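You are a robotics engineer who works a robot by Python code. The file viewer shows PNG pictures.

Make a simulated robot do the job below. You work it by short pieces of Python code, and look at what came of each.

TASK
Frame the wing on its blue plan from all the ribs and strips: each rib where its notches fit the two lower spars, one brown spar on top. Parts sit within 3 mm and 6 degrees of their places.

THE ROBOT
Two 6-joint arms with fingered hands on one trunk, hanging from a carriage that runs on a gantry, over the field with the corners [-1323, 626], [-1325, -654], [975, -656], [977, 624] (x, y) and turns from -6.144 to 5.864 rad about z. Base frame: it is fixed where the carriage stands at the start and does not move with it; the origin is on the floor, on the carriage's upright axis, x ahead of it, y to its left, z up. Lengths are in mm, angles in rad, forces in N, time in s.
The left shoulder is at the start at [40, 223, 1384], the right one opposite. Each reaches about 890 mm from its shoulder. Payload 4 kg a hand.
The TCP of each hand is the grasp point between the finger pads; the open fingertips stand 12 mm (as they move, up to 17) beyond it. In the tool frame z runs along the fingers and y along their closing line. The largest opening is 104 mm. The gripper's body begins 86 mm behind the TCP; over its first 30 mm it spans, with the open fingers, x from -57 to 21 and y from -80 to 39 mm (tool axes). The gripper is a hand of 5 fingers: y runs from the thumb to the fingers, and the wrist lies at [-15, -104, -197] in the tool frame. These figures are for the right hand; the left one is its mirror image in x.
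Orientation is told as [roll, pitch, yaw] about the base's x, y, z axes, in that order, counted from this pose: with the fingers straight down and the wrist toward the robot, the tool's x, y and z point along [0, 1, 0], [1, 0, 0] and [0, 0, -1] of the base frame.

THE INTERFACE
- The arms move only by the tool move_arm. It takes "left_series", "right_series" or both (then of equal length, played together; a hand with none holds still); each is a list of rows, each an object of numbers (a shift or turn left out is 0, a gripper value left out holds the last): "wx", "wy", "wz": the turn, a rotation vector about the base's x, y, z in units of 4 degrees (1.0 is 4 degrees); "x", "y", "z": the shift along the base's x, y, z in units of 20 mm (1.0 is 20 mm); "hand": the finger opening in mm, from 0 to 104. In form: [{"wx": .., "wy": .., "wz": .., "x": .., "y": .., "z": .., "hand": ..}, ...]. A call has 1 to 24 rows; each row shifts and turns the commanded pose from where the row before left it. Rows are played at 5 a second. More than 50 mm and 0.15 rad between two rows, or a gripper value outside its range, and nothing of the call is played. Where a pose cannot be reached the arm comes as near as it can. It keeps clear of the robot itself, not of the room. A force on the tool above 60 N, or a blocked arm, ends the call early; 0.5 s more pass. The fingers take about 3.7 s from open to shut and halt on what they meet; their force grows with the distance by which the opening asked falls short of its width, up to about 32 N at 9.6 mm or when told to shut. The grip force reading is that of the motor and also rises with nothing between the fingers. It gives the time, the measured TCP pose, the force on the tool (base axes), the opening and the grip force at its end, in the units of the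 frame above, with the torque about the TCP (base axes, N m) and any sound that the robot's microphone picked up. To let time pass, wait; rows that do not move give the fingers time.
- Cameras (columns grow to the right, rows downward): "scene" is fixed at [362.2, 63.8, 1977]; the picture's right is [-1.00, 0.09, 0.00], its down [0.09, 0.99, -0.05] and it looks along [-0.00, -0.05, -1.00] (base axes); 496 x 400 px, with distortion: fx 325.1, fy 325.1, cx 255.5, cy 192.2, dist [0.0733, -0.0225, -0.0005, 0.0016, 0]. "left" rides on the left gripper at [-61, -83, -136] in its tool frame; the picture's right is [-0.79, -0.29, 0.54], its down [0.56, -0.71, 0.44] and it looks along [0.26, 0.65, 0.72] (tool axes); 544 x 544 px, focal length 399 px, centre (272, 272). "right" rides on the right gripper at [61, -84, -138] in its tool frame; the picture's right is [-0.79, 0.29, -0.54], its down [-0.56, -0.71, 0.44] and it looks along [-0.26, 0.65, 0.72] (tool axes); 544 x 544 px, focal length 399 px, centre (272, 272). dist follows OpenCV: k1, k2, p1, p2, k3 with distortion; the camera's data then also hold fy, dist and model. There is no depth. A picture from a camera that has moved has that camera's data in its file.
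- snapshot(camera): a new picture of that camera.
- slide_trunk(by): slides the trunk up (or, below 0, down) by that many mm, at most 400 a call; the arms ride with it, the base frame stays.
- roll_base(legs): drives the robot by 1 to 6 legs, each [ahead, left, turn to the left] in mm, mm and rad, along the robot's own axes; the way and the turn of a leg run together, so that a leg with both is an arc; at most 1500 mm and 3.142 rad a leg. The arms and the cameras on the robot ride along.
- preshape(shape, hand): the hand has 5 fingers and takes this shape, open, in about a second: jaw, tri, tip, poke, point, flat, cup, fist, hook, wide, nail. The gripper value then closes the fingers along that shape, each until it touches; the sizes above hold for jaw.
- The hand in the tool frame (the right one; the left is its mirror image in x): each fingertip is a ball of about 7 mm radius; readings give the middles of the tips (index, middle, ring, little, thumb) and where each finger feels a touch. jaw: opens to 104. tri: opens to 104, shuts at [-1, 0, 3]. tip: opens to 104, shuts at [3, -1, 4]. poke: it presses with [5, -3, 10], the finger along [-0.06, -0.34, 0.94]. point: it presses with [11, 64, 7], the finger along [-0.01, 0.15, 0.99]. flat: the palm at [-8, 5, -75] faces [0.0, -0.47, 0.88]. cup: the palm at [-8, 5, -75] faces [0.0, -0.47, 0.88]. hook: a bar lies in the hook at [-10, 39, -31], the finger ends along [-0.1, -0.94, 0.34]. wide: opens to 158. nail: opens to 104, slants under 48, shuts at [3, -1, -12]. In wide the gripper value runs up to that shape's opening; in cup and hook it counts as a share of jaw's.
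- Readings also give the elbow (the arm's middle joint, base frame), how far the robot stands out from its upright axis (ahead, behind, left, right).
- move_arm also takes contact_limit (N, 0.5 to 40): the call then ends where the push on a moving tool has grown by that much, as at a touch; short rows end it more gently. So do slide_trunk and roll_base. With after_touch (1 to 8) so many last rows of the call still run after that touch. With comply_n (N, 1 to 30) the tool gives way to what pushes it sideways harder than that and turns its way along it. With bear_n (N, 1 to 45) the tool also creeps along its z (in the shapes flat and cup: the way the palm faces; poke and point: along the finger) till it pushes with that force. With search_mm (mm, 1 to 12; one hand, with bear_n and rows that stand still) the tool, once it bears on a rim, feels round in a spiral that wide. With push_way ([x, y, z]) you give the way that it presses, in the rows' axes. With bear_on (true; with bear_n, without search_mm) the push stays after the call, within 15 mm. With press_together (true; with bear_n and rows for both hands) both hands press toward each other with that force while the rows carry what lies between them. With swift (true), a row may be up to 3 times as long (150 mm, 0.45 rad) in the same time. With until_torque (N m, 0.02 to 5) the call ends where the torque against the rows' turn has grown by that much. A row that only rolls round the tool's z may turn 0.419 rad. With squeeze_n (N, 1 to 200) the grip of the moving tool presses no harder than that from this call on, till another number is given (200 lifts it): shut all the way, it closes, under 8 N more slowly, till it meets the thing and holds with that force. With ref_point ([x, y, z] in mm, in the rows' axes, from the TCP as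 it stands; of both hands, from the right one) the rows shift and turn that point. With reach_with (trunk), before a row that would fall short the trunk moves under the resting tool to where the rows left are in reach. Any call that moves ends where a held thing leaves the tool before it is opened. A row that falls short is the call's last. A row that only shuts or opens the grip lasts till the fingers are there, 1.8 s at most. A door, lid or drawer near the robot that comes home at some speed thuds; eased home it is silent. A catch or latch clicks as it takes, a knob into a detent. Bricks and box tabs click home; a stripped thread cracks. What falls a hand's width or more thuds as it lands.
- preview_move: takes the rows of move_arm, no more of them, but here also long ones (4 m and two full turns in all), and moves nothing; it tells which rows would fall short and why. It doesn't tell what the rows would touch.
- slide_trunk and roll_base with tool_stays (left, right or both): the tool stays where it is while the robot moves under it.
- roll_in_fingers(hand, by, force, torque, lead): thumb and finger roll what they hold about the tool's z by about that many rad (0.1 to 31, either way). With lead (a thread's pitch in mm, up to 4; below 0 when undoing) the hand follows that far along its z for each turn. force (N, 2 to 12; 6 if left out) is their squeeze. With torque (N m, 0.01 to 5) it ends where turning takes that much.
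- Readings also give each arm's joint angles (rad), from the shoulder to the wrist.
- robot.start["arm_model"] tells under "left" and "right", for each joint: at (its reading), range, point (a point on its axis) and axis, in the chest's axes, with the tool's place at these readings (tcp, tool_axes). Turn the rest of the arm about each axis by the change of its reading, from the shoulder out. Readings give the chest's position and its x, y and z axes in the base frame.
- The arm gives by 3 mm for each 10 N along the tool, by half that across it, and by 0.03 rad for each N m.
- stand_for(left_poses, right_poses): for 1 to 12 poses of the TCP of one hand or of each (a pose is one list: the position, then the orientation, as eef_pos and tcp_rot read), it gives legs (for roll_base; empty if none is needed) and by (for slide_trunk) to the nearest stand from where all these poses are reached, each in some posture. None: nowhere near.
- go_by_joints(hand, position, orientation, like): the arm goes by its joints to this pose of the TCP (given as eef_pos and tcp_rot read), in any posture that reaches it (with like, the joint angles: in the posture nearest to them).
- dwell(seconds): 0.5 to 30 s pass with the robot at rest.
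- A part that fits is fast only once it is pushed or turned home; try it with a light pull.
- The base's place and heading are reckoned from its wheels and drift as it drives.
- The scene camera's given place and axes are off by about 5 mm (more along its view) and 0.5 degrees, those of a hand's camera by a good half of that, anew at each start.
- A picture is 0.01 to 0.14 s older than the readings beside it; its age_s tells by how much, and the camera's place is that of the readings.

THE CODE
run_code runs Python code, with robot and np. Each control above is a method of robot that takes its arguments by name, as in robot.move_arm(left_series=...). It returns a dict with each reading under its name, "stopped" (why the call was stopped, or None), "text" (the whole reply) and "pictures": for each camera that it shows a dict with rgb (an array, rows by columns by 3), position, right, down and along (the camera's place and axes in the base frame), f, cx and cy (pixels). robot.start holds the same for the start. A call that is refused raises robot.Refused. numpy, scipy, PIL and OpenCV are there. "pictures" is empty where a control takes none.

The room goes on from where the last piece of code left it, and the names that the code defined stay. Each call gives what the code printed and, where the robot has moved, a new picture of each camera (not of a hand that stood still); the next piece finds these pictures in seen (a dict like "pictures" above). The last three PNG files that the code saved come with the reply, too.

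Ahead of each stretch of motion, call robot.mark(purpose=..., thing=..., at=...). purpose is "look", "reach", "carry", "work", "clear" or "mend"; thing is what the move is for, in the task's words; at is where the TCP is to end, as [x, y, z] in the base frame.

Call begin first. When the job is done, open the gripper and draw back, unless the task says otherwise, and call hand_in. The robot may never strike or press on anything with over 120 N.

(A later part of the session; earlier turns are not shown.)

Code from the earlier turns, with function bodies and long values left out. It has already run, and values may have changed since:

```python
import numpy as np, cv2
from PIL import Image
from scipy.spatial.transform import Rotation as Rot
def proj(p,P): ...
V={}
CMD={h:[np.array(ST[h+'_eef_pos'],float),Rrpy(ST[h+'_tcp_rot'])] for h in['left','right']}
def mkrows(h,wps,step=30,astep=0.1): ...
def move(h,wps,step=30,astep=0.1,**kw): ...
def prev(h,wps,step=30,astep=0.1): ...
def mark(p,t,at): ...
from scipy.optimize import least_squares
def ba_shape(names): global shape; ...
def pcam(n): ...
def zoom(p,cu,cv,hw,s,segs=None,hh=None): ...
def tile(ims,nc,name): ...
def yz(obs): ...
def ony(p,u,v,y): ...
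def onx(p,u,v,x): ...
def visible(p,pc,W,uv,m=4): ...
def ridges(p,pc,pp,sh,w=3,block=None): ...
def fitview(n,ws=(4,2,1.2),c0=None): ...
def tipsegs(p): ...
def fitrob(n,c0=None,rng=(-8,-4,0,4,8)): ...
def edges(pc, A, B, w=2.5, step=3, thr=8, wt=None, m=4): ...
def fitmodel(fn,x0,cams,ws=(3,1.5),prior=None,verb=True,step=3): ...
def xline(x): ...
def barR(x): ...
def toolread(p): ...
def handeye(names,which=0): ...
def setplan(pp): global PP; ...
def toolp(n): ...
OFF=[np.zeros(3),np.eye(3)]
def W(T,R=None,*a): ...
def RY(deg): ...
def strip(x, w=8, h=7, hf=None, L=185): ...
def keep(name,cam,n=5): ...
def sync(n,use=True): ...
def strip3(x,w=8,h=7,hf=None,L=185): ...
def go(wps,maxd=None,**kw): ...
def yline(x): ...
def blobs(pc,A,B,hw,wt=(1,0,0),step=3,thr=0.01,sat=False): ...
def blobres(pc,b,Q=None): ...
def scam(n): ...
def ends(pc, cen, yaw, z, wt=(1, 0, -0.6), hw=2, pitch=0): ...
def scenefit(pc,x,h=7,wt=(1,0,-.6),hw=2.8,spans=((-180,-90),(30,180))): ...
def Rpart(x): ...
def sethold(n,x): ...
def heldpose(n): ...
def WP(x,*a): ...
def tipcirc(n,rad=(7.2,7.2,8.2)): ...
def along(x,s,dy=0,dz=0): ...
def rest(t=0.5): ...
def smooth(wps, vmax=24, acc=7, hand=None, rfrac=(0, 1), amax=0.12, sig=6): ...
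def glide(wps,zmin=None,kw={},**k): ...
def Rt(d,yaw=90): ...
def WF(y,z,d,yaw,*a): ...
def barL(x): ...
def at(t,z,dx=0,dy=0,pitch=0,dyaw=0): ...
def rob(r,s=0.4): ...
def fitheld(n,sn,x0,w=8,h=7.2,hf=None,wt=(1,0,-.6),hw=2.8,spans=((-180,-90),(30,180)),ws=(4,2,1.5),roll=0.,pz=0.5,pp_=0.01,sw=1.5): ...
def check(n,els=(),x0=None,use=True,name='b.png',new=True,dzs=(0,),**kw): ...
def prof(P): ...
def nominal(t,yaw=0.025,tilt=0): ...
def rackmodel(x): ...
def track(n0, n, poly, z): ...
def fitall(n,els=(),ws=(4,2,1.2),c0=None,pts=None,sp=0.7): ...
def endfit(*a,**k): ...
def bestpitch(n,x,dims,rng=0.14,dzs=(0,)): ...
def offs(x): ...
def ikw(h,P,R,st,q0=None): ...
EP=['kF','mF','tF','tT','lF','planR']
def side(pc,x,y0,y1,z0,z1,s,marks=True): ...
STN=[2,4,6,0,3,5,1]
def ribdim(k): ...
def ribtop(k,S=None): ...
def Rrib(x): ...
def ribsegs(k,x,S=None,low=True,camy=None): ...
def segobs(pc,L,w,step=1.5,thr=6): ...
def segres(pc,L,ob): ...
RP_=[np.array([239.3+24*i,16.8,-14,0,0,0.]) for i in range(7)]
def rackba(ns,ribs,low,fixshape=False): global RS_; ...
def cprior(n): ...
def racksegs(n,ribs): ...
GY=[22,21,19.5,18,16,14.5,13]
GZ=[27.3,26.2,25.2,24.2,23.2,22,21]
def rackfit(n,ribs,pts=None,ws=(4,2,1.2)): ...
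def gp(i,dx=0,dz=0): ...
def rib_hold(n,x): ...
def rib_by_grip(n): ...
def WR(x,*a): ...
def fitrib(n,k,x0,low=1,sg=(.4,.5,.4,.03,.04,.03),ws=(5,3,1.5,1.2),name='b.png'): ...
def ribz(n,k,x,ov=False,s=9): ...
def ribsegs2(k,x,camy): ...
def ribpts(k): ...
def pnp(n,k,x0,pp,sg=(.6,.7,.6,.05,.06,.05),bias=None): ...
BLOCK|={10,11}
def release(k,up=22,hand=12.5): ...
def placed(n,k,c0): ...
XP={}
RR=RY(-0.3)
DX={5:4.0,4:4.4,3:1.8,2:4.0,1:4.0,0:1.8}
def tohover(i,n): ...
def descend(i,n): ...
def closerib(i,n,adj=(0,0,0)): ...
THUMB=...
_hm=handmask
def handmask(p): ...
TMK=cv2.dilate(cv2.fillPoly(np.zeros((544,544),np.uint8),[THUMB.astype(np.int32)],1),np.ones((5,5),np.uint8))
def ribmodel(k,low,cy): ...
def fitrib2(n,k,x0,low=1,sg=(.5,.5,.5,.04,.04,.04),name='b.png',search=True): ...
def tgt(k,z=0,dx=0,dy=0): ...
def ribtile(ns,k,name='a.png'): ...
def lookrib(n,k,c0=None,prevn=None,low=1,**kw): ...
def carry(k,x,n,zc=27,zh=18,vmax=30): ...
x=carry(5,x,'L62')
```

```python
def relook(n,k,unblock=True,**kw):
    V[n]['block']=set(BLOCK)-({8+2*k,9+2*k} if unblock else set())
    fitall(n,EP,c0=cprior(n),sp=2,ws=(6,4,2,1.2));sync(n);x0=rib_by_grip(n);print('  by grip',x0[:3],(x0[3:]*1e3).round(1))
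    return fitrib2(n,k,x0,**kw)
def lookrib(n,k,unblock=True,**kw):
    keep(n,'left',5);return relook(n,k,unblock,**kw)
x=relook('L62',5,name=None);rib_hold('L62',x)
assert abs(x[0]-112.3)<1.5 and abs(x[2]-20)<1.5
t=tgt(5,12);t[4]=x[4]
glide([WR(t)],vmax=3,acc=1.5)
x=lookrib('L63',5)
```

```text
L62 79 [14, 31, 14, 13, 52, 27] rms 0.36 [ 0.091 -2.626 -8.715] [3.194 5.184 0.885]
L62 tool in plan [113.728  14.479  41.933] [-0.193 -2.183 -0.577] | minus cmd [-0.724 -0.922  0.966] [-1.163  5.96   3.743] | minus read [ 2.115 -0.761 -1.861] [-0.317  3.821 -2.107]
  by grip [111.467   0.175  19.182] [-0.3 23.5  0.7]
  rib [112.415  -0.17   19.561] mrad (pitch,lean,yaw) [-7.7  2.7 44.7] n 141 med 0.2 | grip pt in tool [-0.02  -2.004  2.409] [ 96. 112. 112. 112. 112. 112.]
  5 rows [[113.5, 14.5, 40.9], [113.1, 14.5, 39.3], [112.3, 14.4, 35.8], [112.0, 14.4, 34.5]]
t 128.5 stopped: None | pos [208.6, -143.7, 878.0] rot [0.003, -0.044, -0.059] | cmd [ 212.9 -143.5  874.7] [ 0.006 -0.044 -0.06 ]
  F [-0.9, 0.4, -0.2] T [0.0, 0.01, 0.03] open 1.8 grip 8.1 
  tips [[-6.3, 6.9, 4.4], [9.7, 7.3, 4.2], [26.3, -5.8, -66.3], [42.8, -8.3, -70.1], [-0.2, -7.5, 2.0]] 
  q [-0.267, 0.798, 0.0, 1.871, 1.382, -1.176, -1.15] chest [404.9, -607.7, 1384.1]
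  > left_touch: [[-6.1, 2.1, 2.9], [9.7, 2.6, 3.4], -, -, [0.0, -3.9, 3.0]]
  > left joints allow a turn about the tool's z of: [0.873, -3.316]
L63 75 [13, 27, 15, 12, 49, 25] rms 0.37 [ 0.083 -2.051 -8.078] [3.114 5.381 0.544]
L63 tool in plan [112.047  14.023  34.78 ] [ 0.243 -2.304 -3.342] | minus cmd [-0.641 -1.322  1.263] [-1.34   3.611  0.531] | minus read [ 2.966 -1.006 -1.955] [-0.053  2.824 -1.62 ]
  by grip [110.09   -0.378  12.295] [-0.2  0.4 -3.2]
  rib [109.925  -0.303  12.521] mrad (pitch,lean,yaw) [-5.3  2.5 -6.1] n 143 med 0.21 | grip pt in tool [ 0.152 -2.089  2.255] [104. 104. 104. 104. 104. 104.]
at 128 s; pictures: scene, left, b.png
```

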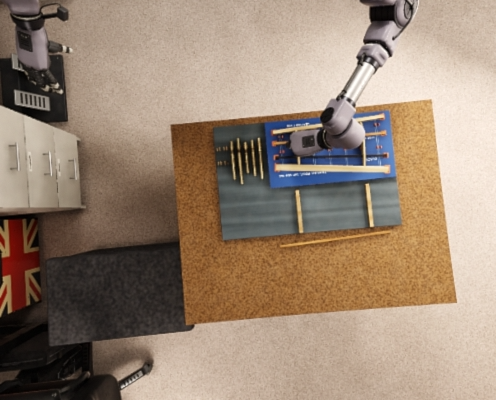

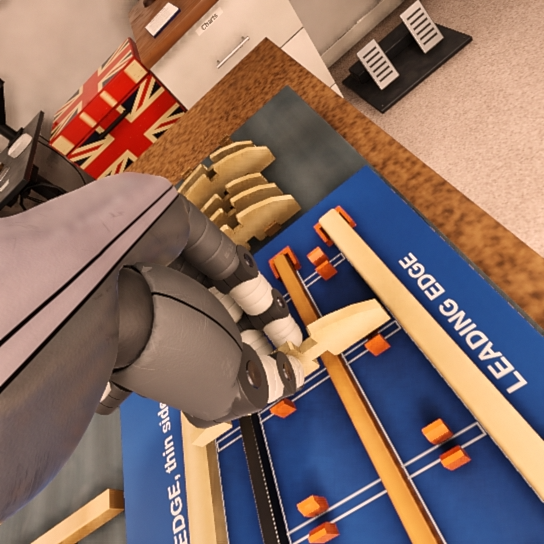

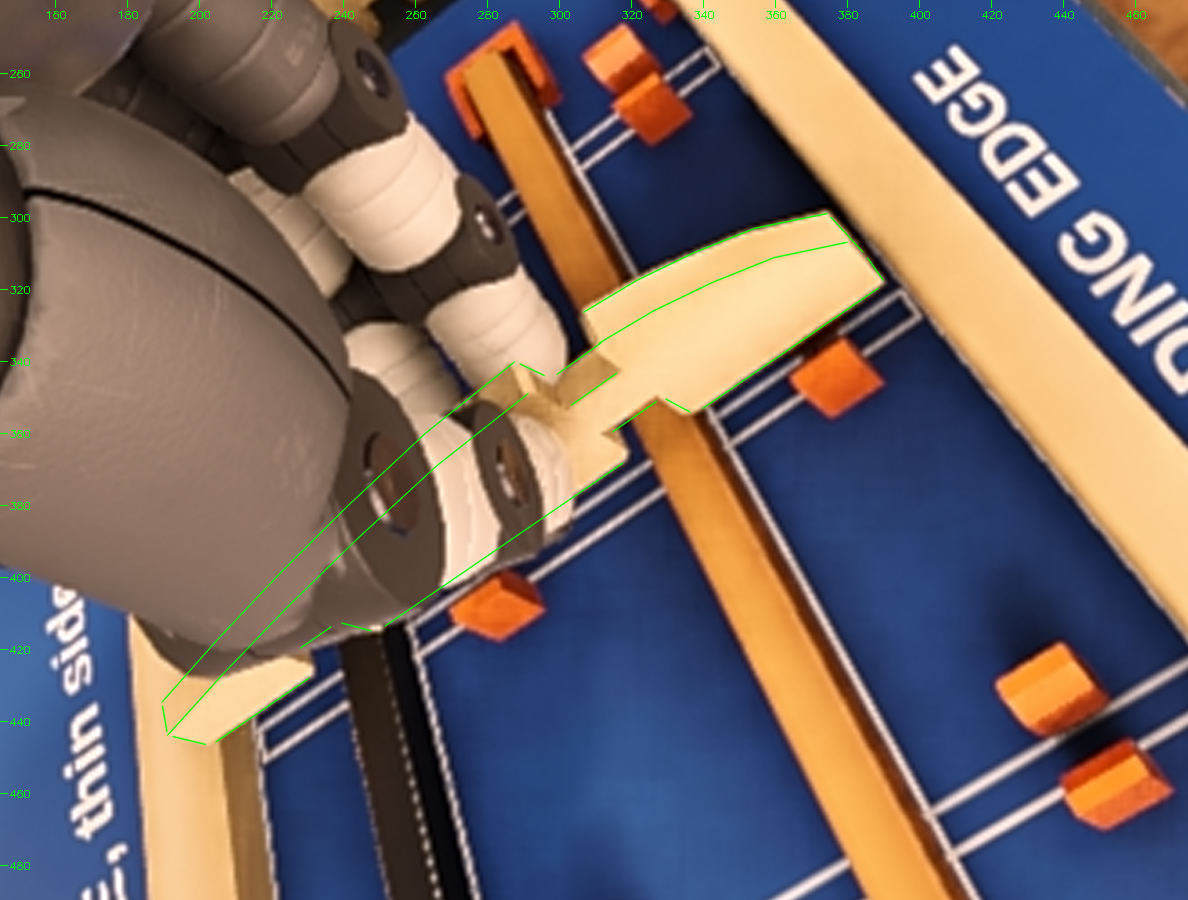

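```python
def lower(k,x,n,z=0.5,dx=0,dy=0,cl=3.5):
    P,R=CMD['left'];dz=z-x[2]
    go([(P+[dx,dy,dz*.3],R,None,4),(P+[dx,dy,dz],R,None,2.5)],maxd=16,contact_limit=cl)
    return lookrib(n,k,False,search=False,low=0 if z<3 else 1,sg=(.4,.4,.4,.02,.015,.02))
rib_hold('L63',x);x=lower(5,x,'L64',dy=0.2)
```

```text
to plan [112.7  15.5  29.9] delta [ 0.   0.2 -3.6]
  to plan [112.7  15.5  21.5] delta [ 0.   0.  -8.4]
t 129.8 stopped: None | pos [209.5, -143.9, 865.7] rot [0.003, -0.044, -0.059] | cmd [ 212.9 -143.3  862.6] [ 0.006 -0.044 -0.06 ]
  F [-0.3, -0.6, 0.1] T [-0.03, -0.01, -0.03] open 2.2 grip 8.2 
  tips [[-6.3, 6.9, 4.4], [9.7, 7.3, 4.2], [26.3, -5.8, -66.3], [42.8, -8.3, -70.1], [-0.2, -7.5, 2.0]] 
  q [-0.253, 0.763, 0.0, 1.836, 1.363, -1.19, -1.182] chest [404.9, -607.7, 1384.1]
  > left_touch: [[-5.7, 1.9, 3.1], [9.4, 1.3, 3.6], -, -, [-0.2, -3.4, 3.4]]
  > left joints allow a turn about the tool's z of: [0.873, -3.316]
L64 58 [12, 16, 17, 13, 52, 25] rms 0.33 [  1.517  -3.426 -10.217] [0.071 4.424 0.752]
L64 tool in plan [111.206  13.195  24.046] [ 0.306 -2.109 -3.296] | minus cmd [-1.481 -2.35   2.55 ] [-0.061  6.951  1.376] | minus read [ 1.394 -2.303 -0.557] [ 1.441  5.403 -0.2  ]
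  by grip [109.022  -1.104   1.775] [-4.   5.8 -5.2]
  rib [108.957  -1.139   1.888] mrad (pitch,lean,yaw) [-8.  11.7 -3.2] n 91 med 0.3 | grip pt in tool [ 0.199 -2.067  2.202] [56.]
at 130 s; pictures: scene, left, b.png
```

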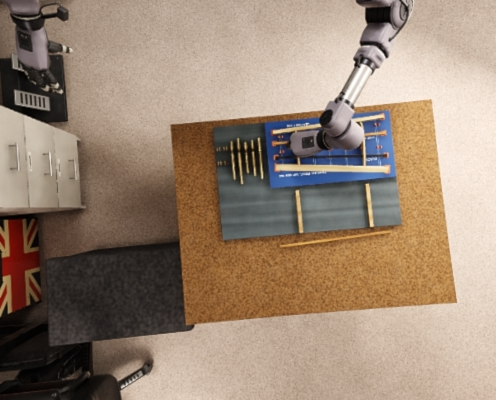

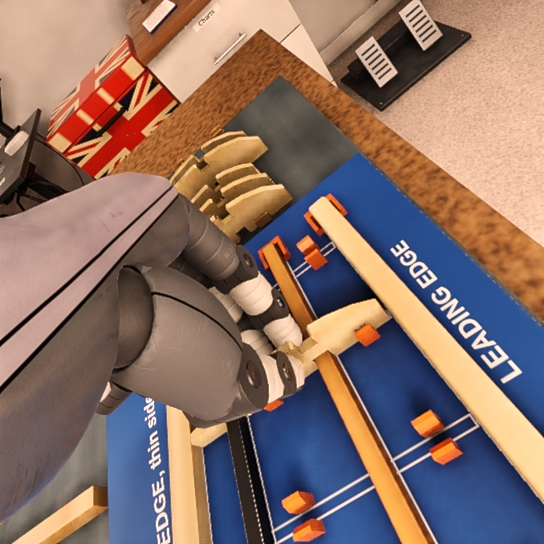

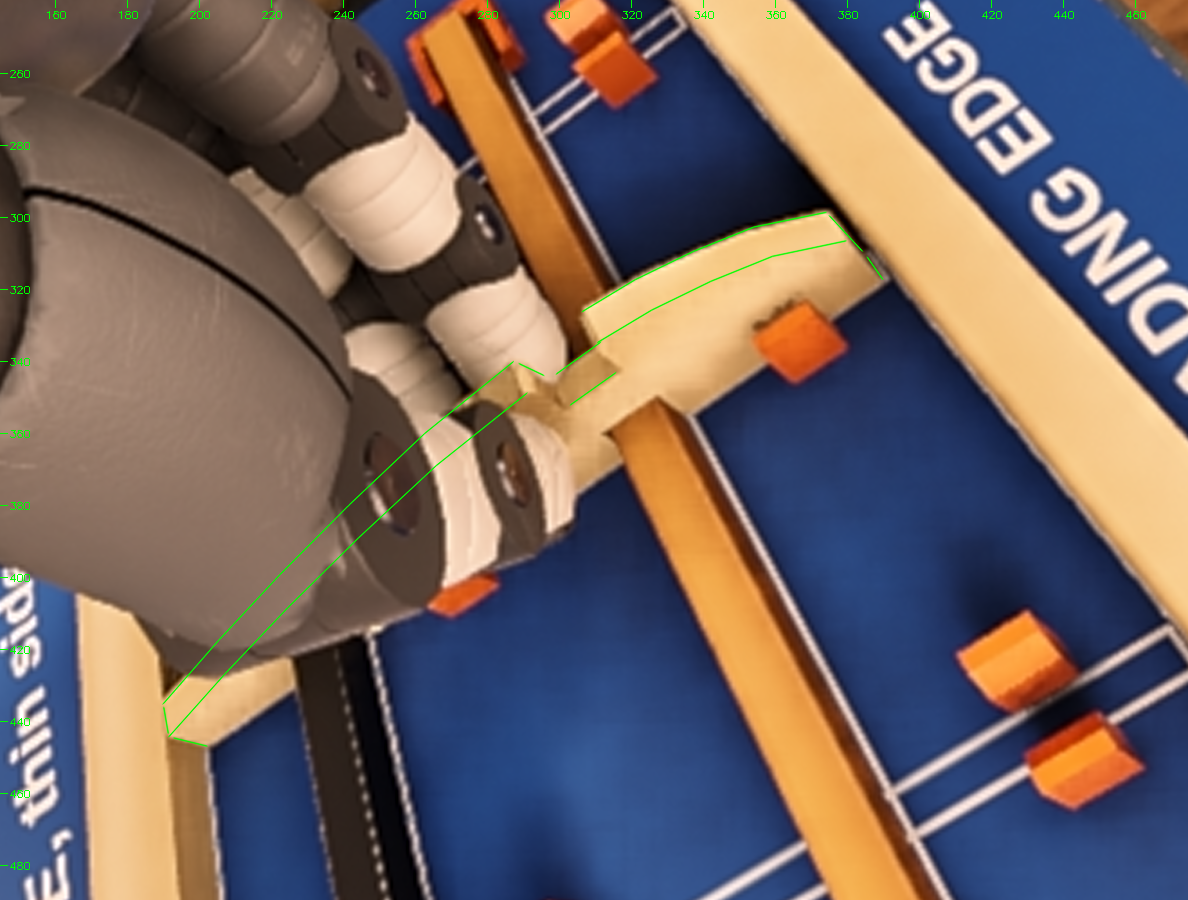

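```python
def release(k,up=22,hand=12.5,dn=.5):
    P,R=CMD['left'];mark('clear','rib for station %d'%(k+1),P+[0,0,up])
    return move('left',[(P+[0,0,-dn],R,hand),(P+[0,0,-dn],R,hand),(P+[0,0,2],R,hand),(P+[0,0,7],R,hand),(P+[0,0,up-7],R,hand),(P+[0,0,up],R,hand)])
release(5,dn=.6);XP[5]=placed('L65',5,cprior('L64'))
```

```text
t 132.3 stopped: None | pos [209.7, -144.5, 887.0] rot [0.003, -0.044, -0.059] | cmd [ 212.9 -143.3  884.6] [ 0.006 -0.044 -0.06 ]
  F [0.3, 0.2, -0.8] T [-0.02, -0.02, -0.02] open 12.5 grip 0.0 
  tips [[-6.7, 12.6, 4.1], [9.7, 12.3, 3.9], [26.3, -7.4, -55.0], [42.4, -10.6, -61.9], [-0.3, -13.8, 3.2]] 
  q [-0.276, 0.827, 0.0, 1.899, 1.398, -1.166, -1.124] chest [405.0, -607.7, 1384.1]
  > left joints allow a turn about the tool's z of: [0.873, -3.316]
L65 58 [15, 34, 14, 13, 50, 26] rms 0.39 [ 0.889 -1.426 -8.566] [ 3.408  5.431 -0.181]
L65 tool in plan [112.757  14.244  44.451] [ 0.269 -2.335 -3.27 ] | minus cmd [ 0.07  -1.302  0.955] [-0.925  3.052  1.806] | minus read [ 2.29  -0.7   -1.823] [-0.158  2.367 -0.825]
  rib [109.531   0.097  -0.005] turn mrad (pitch,lean,yaw) [ 3.7 32.9  2.2] n 55 med 0.19 | grip pt in tool [ 0.017 -3.603 24.287]
at 132 s; pictures: scene, left, b.png
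```

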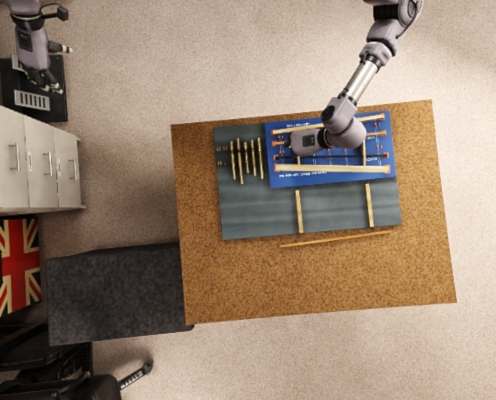

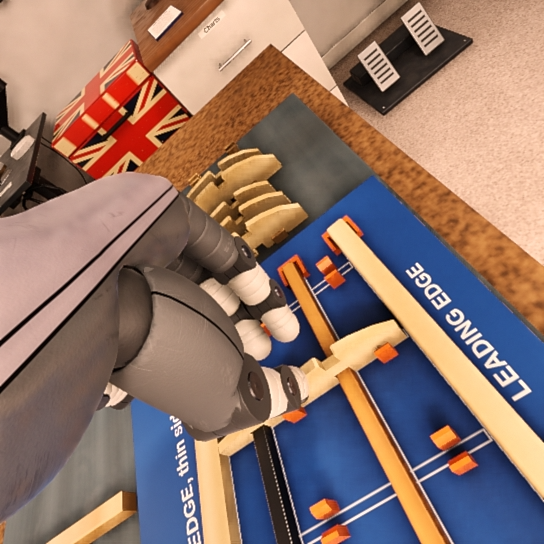

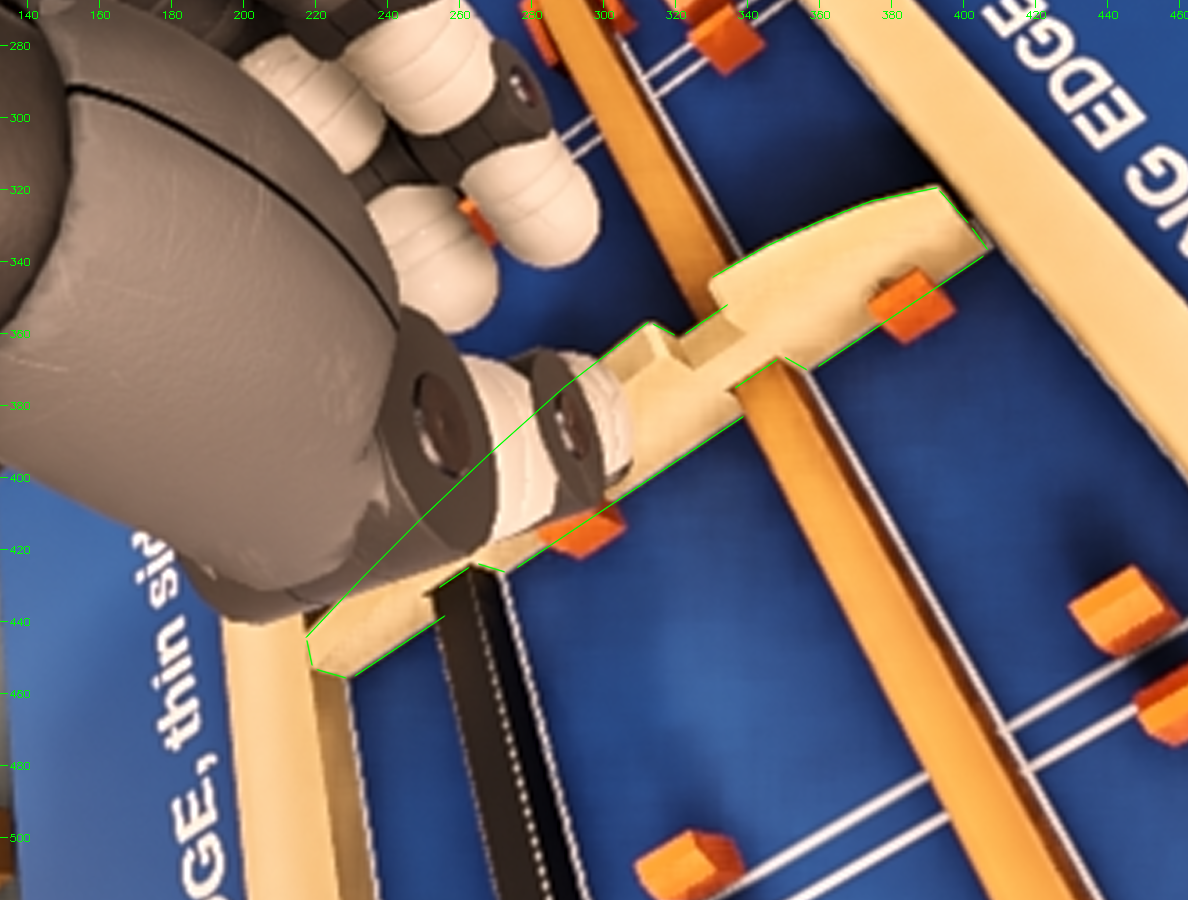

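```python
def tohover(i,n,dz=19,za=48):
    k=STN[i];OFF[:]=[np.array([-1.7,-.4,0.5]),Rot.from_rotvec([-.001,-.002,0]).as_matrix()]
    mark('reach','rib for station %d'%(k+1),W(gp(i,DX[i]))[0])
    a=gp(i,-22,0);a[2]=za
    glide([W(a,RR),W(gp(i,1.8,dz),RR)],hand=9,vmax=45,acc=8,zmin=26)
    keep(n,'left',5);rackfit(n,list(range(max(0,i-3),i+1)));sync(n)
    pc=pcam(n);Image.fromarray(zoom(pc,330,400,165,3.6,np.concatenate([ribsegs(STN[j],RP_[j],None,2,pc['position'][1]) for j in range(max(0,i-2),i+1)]),hh=125)).save('b.png')
    print('want',gp(i,1.8,dz));fitrib(n,k,RP_[i],low=2,sg=(1,.3,.3,.01,.05,.03),name=None)
tohover(4,'L66',21)
```

```text
11 rows [[115.9, 15.6, 44.1], [173.0, 21.0, 45.2], [304.9, 33.6, 47.7], [336.8, 34.4, 33.3]]
t 135.1 stopped: None | pos [433.8, -126.0, 875.8] rot [0.0, 0.002, -0.011] | cmd [ 438.7 -124.5  873.9] [ 0.001  0.002 -0.007]
  F [0.4, 0.1, 0.7] T [0.0, -0.03, 0.01] open 9.8 grip 0.1 
  tips [[-5.4, 10.8, 3.9], [9.8, 12.4, 3.3], [26.3, -7.4, -55.0], [42.4, -10.6, -61.9], [-0.5, -13.5, 2.4]] 
  q [0.12, -0.026, 0.0, 1.742, 0.56, -1.581, -1.084] chest [404.8, -607.6, 1384.1]
  > left joints allow a turn about the tool's z of: [0.873, -0.698]
L66 221 med 0.17 [ 0.56   0.55  -1.226  1.352 -0.76  -0.456]
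L66 tool in plan [336.702  33.455  31.94 ] [-0.121  0.231 -0.577] | minus cmd [-1.819 -1.302 -0.833] [-3.083  2.048 -4.825] | minus read [ 2.076 -0.424 -1.999] [-2.237  0.428 -1.18 ]
want [336.821  34.357  33.273]
  rib [335.114  16.444 -14.118] turn mrad (pitch,lean,yaw) [4.  4.8 1.6] n 66 med 0.12 | grip pt in tool [ 0.932 -1.422 23.191]
at 135 s; pictures: scene, left, b.png
```

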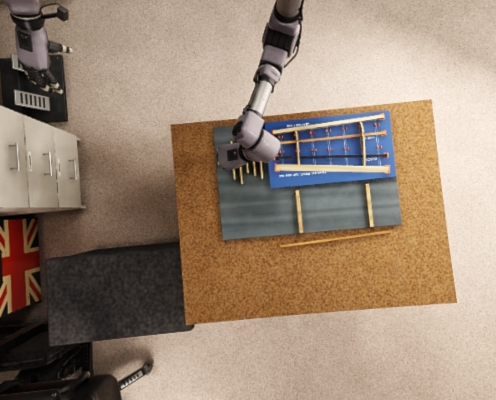

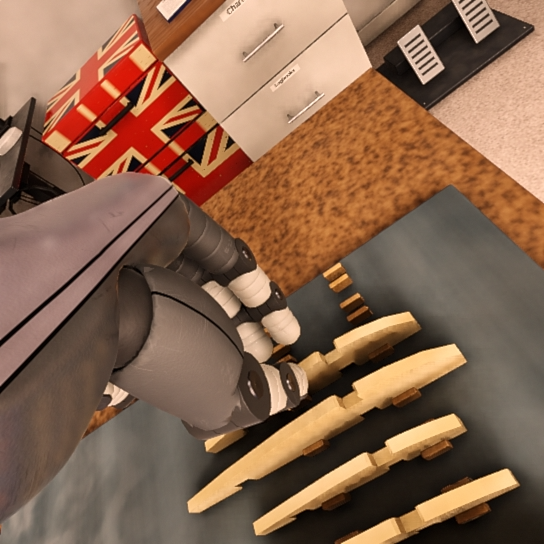

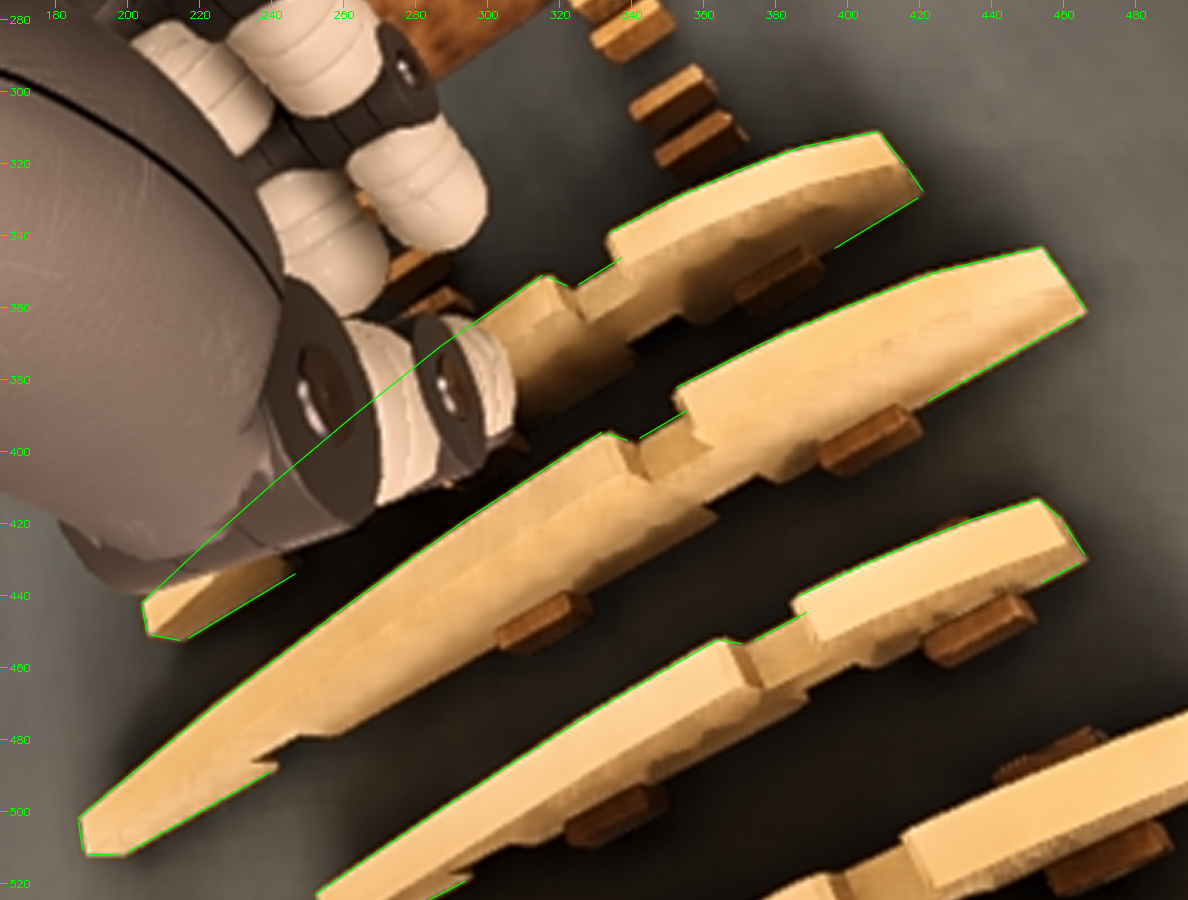

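```python
def pick(i,n):
    k=STN[i]
    go([W(gp(i,1.9,14),RR,None,7),W(gp(i,min(2.2,DX[i]),5),RR,None,4.6),W(gp(i,DX[i],0),RR,None,3)]+[W(gp(i,min(DX[i],3.6),0),RR,1.2)]*3,maxd=25,squeeze_n=8)
    keep(n,'left',5)
    if i>=2: rackfit(n,list(range(max(0,i-4),i)))
    else: fitall(n,EP,c0=cprior(n),sp=2,ws=(6,4,2,1.2))
    sync(n);x=fitrib2(n,k,RP_[i]+[0,0,0,0,.05 if DX[i]>3 else 0,0],low=2,sg=(1,.3,.3,.01,.05,.03),search=False);rib_hold(n,x);return x
DX[4]=4.2
x=pick(4,'L67')
```

```text
to plan [338.7  35.7  27.1] delta [ 0.2  0.9 -5.7]
  to plan [339.   35.7  18.1] delta [ 0.3 -0.  -9. ]
  to plan [341.   35.7  13.1] delta [ 2. -0. -5.]
  to plan [340.4  35.7  13.1] delta [-0.6  0.   0. ]
  to plan [340.4  35.7  13.1] delta [0. 0. 0.]
  to plan [340.4  35.7  13.1] delta [0. 0. 0.]
t 137.9 stopped: None | pos [437.7, -123.4, 855.9] rot [0.003, -0.004, -0.003] | cmd [ 440.7 -123.6  854.3] [ 0.003 -0.002 -0.002]
  F [0.0, 0.0, -0.6] T [0.01, -0.03, -0.04] open 1.6 grip 7.9 
  tips [[-6.1, 6.4, 3.9], [9.5, 7.6, 4.9], [26.7, -6.5, -62.6], [41.9, -8.8, -68.2], [0.1, -9.8, 3.2]] 
  q [0.117, -0.03, 0.0, 1.684, 0.559, -1.52, -1.114] chest [404.9, -607.7, 1384.1]
  > left_mean force: [-0.34, -0.22, 0.41]
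  > left_touch: [[-6.1, 1.9, 3.4], [10.1, 1.4, 3.4], -, -, [-0.3, -3.0, 2.8]]
  > right_mean force: [0.33, -0.16, 0.16]
  > left joints allow a turn about the tool's z of: [1.047, -0.698]
L67 172 med 0.19 [ 0.258  0.558 -0.483  0.966 -1.117 -0.824]
L67 tool in plan [339.371  34.202  13.023] [ 0.131 -0.11  -0.086] | minus cmd [-1.07  -1.457 -0.082] [-0.798  0.124 -1.08 ] | minus read [ 1.732 -1.099 -1.694] [-1.475  0.445 -0.59 ]
  rib [335.019  16.375 -13.912] mrad (pitch,lean,yaw) [-0.4 93.7  7.1] n 146 med 0.25 | grip pt in tool [ 0.176 -2.354  4.232] [125.]
at 138 s; pictures: scene, left, b.png
```

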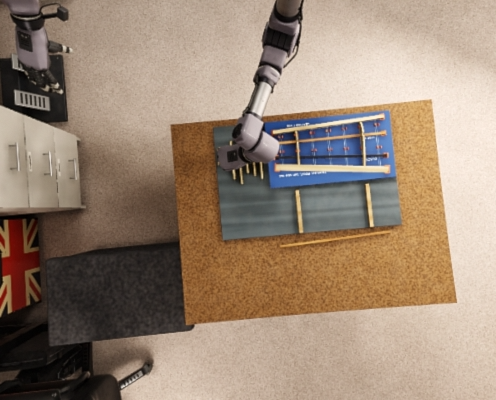

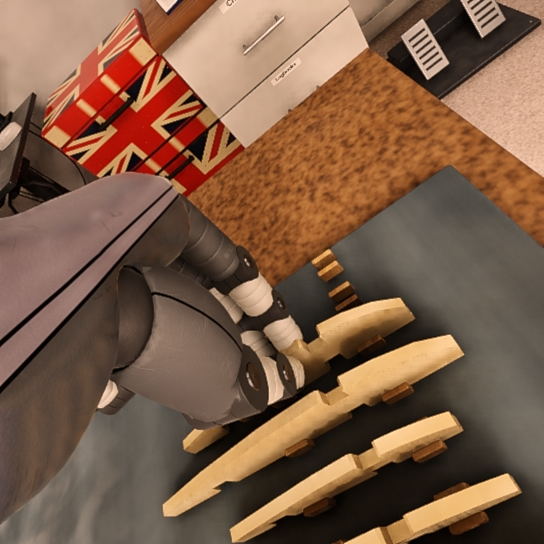

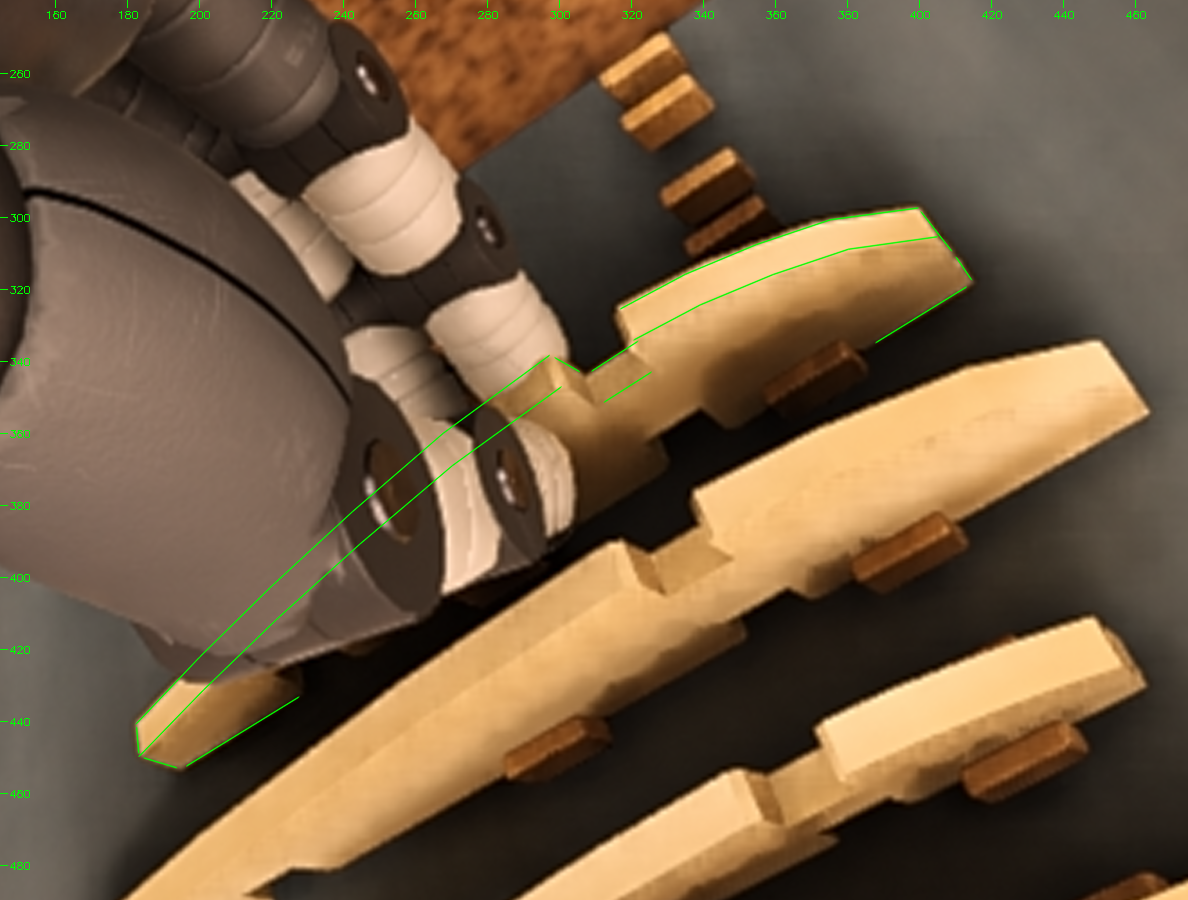

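```python
def carry(k,x,n,zc=27,zh=18,vmax=30,xd=25,z1=None):
    mark('carry','rib for station %d'%(k+1),WR(tgt(k))[0])
    x1=x.copy();x1[2]=z1 or zc;t=tgt(k,zh,-1);t[4]=.02
    wps=[WR(x1),WR(tgt(k,zc,xd)),WR(t)]
    pts=smooth(wps,vmax=vmax,acc=4,rfrac=(.2,1));tx=robot.preview_move(left_series=mkrows('left',pts,astep=.149)[0])['text']
    assert tx.startswith('every row is in reach'),tx
    glide(wps,vmax=vmax,acc=4,rfrac=(.2,1),zmin=5)
    BLOCK.update({8+2*k,9+2*k})
    return lookrib(n,k)
x=carry(3,x,'L68',zc=33,z1=28)
```

```text
20 rows [[339.4, 34.2, 15.8], [278.5, 31.0, 56.0], [73.5, 20.1, 59.4], [1.5, 17.6, 45.2]]
t 142.3 stopped: None | pos [99.4, -140.6, 888.2] rot [0.002, -0.07, -0.009] | cmd [ 102.7 -139.7  886.4] [ 0.004 -0.076 -0.009]
  F [0.2, -0.4, -0.5] T [-0.04, -0.01, 0.02] open 1.6 grip 8.8 
  tips [[-6.1, 6.4, 3.9], [9.7, 6.3, 3.4], [27.2, -5.2, -66.0], [42.4, -7.1, -71.5], [0.1, -9.8, 3.2]] 
  q [-0.487, 1.204, 0.0, 1.7, 1.951, -0.895, -1.482] chest [404.9, -607.7, 1384.1]
  > left_touch: [[-5.7, 1.6, 2.8], [10.1, 0.7, 2.5], -, -, [0.3, -2.4, 2.7]]
  > left joints allow a turn about the tool's z of: [1.222, -1.047]
L68 145 [14, 74, 14, 13, 61, 39] rms 0.28 [-0.636 -2.599 -9.832] [ 3.021  2.882 -0.555]
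L68 tool in plan [ 2.198 17.933 46.239] [ 0.21  -3.936 -0.342] | minus cmd [-0.354 -1.118  0.964] [-0.06   7.057  1.619] | minus read [ 2.399 -0.394 -0.261] [0.498 0.771 0.568]
  by grip [-0.424  0.152 19.051] [ 0.7 26.9  2.7]
  rib [ 1.32  -0.195 19.387] mrad (pitch,lean,yaw) [-2.4  4.1 75.8] n 198 med 0.2 | grip pt in tool [-0.148 -2.425  3.936] [ 28. 147. 147. 147. 147. 147.]
at 142 s; pictures: scene, left, b.png
```

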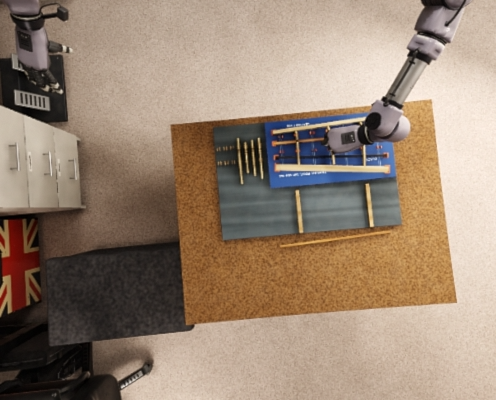

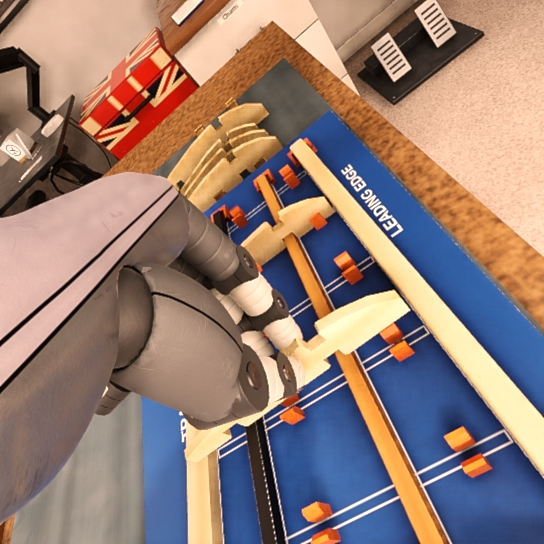

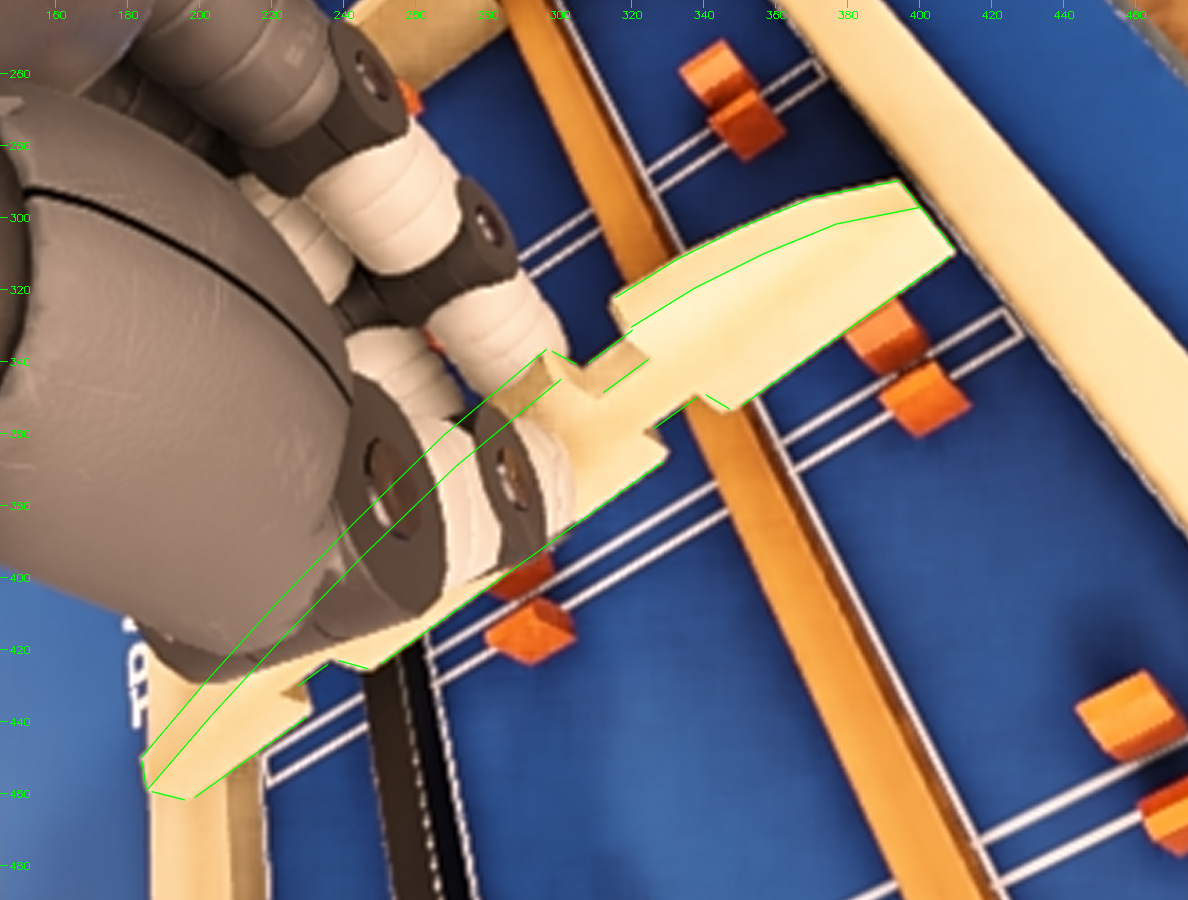

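```python
def square(k,x,n0,n,z=12):
    rib_hold(n0,x);t=tgt(k,z);t[4]=np.clip(x[4],-.015,.015)
    glide([WR(t)],vmax=3,acc=1.5);return lookrib(n,k)
x=square(3,x,'L68','L69',12.3)
```

```text
4 rows [[2.2, 17.9, 45.0], [2.2, 17.8, 42.9], [2.2, 17.8, 40.9], [2.2, 17.7, 39.2]]
t 143.5 stopped: None | pos [99.0, -140.6, 882.3] rot [0.002, -0.077, -0.084] | cmd [ 102.8 -139.8  879.4] [ 0.007 -0.076 -0.085]
  F [-0.6, -0.5, 0.3] T [0.02, -0.01, -0.01] open 1.6 grip 7.8 
  tips [[-6.1, 6.4, 3.9], [9.7, 6.3, 3.4], [27.2, -5.2, -66.0], [42.4, -7.1, -71.5], [0.1, -9.8, 3.2]] 
  q [-0.414, 1.134, 0.0, 1.655, 1.892, -1.021, -1.534] chest [404.9, -607.7, 1384.1]
  > left_touch: [[-6.3, 3.5, 3.1], [9.6, 0.6, 3.0], -, -, [-0.1, -3.4, 3.1]]
  > left joints allow a turn about the tool's z of: [1.047, -0.698]
L69 123 [13, 58, 17, 12, 84, 30] rms 0.27 [-0.141 -2.92  -9.947] [3.16  4.76  0.234]
L69 tool in plan [ 1.518 17.592 39.654] [ 0.206 -4.103 -4.781] | minus cmd [-1.082 -1.274  1.424] [-2.639  4.241 -0.092] | minus read [ 2.174 -1.054 -0.705] [ 0.369  3.367 -1.432]
  by grip [-0.683 -0.422 12.801] [-2.6  1.3 -1.7]
  rib [-0.704 -0.341 12.794] mrad (pitch,lean,yaw) [-3.8  3.2 -2. ] n 198 med 0.15 | grip pt in tool [-0.037 -2.407  3.966] [141. 141. 141. 141. 141. 141.]
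at 143 s; pictures: scene, left, b.png
```

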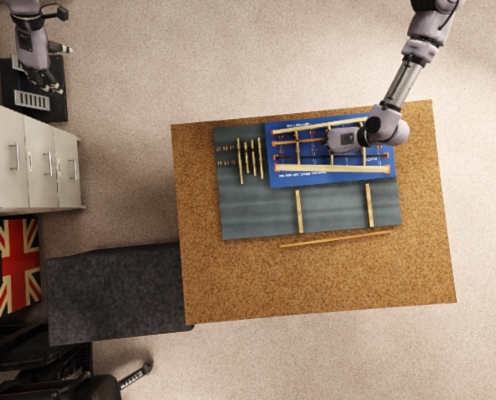

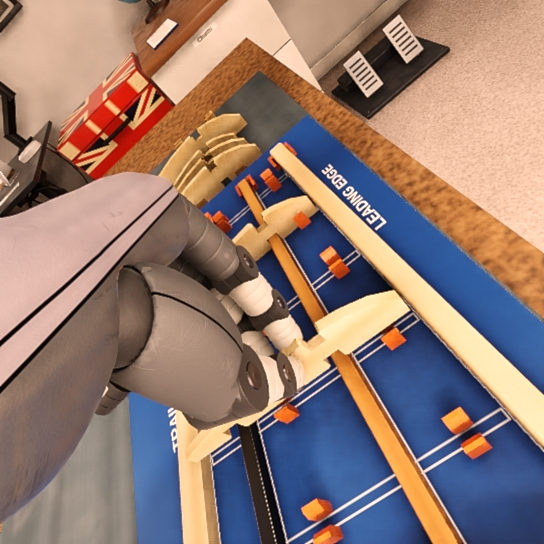

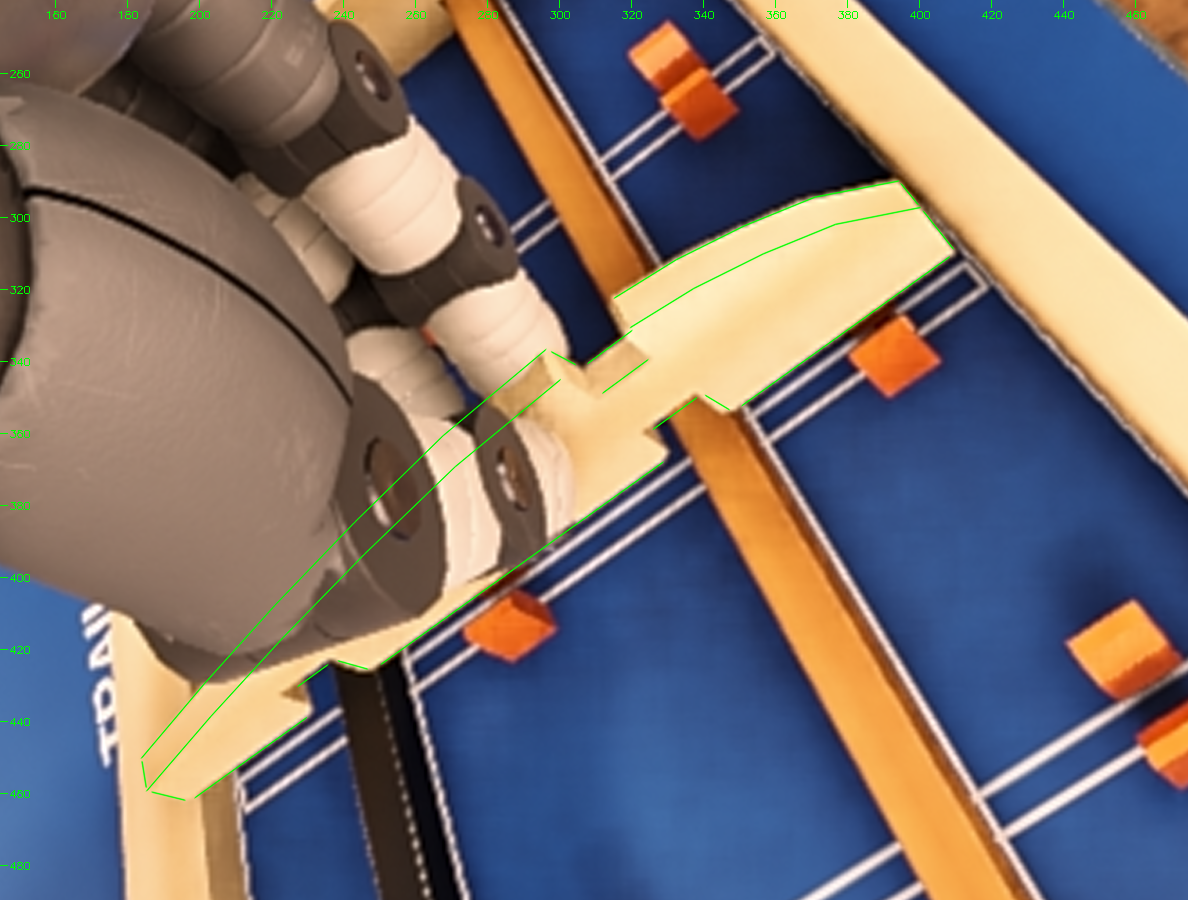

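```python
rib_hold('L69',x);x=lower(3,x,'L70',dx=0.5,dy=0.4)
```

```text
to plan [ 3.1 19.3 34.5] delta [ 0.5  0.4 -3.7]
  to plan [ 3.1 19.3 25.9] delta [ 0.   0.  -8.6]
t 144.6 stopped: stopped in row 3 (left hand): the force on the tool changed by as much as was asked; the commanded pose now lies on the row's line, as far along as the tool got | pos [99.2, -140.0, 877.4] rot [0.001, -0.077, -0.084] | cmd [  99.2 -140.   877.4] [ 0.001 -0.077 -0.084]
  F [-1.0, -0.1, 0.1] T [0.02, 0.01, -0.02] open 1.6 grip 8.3 
  tips [[-6.1, 6.4, 3.9], [10.0, 6.5, 3.3], [27.2, -5.2, -66.0], [42.4, -7.1, -71.5], [0.1, -9.8, 3.2]] 
  q [-0.396, 1.108, 0.0, 1.641, 1.868, -1.04, -1.532] chest [404.8, -607.7, 1384.1]
  > left_touch: [[-5.8, 2.5, 3.0], [10.6, 1.6, 2.8], -, -, [0.3, -4.4, 3.4]]
  > left joints allow a turn about the tool's z of: [1.047, -0.524]
  > stopped in row 3 (left hand): the force on the tool changed by as much as was asked; the commanded pose now lies on the row's line, as far along as the tool got
L70 79 [13, 57, 17, 11, 84, 30] rms 0.26 [ 0.66  -2.018 -9.421] [ 2.397  4.395 -1.193]
L70 tool in plan [ 1.92  18.109 35.25 ] [ 0.128 -4.117 -4.693] | minus cmd [ 2.912 -0.597 -0.997] [1.648 5.031 0.666] | minus read [ 2.01  -1.03  -1.096] [-0.105  3.301  0.104]
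  by grip [-0.273  0.136  8.415] [-5.2  3.1 -0.6]
  rib [-0.212  0.282  8.309] mrad (pitch,lean,yaw) [9.4 3.4 4.4] n 118 med 0.16 | grip pt in tool [-0.224 -2.402  3.81 ] [67.]
at 145 s; pictures: scene, left, b.png
```

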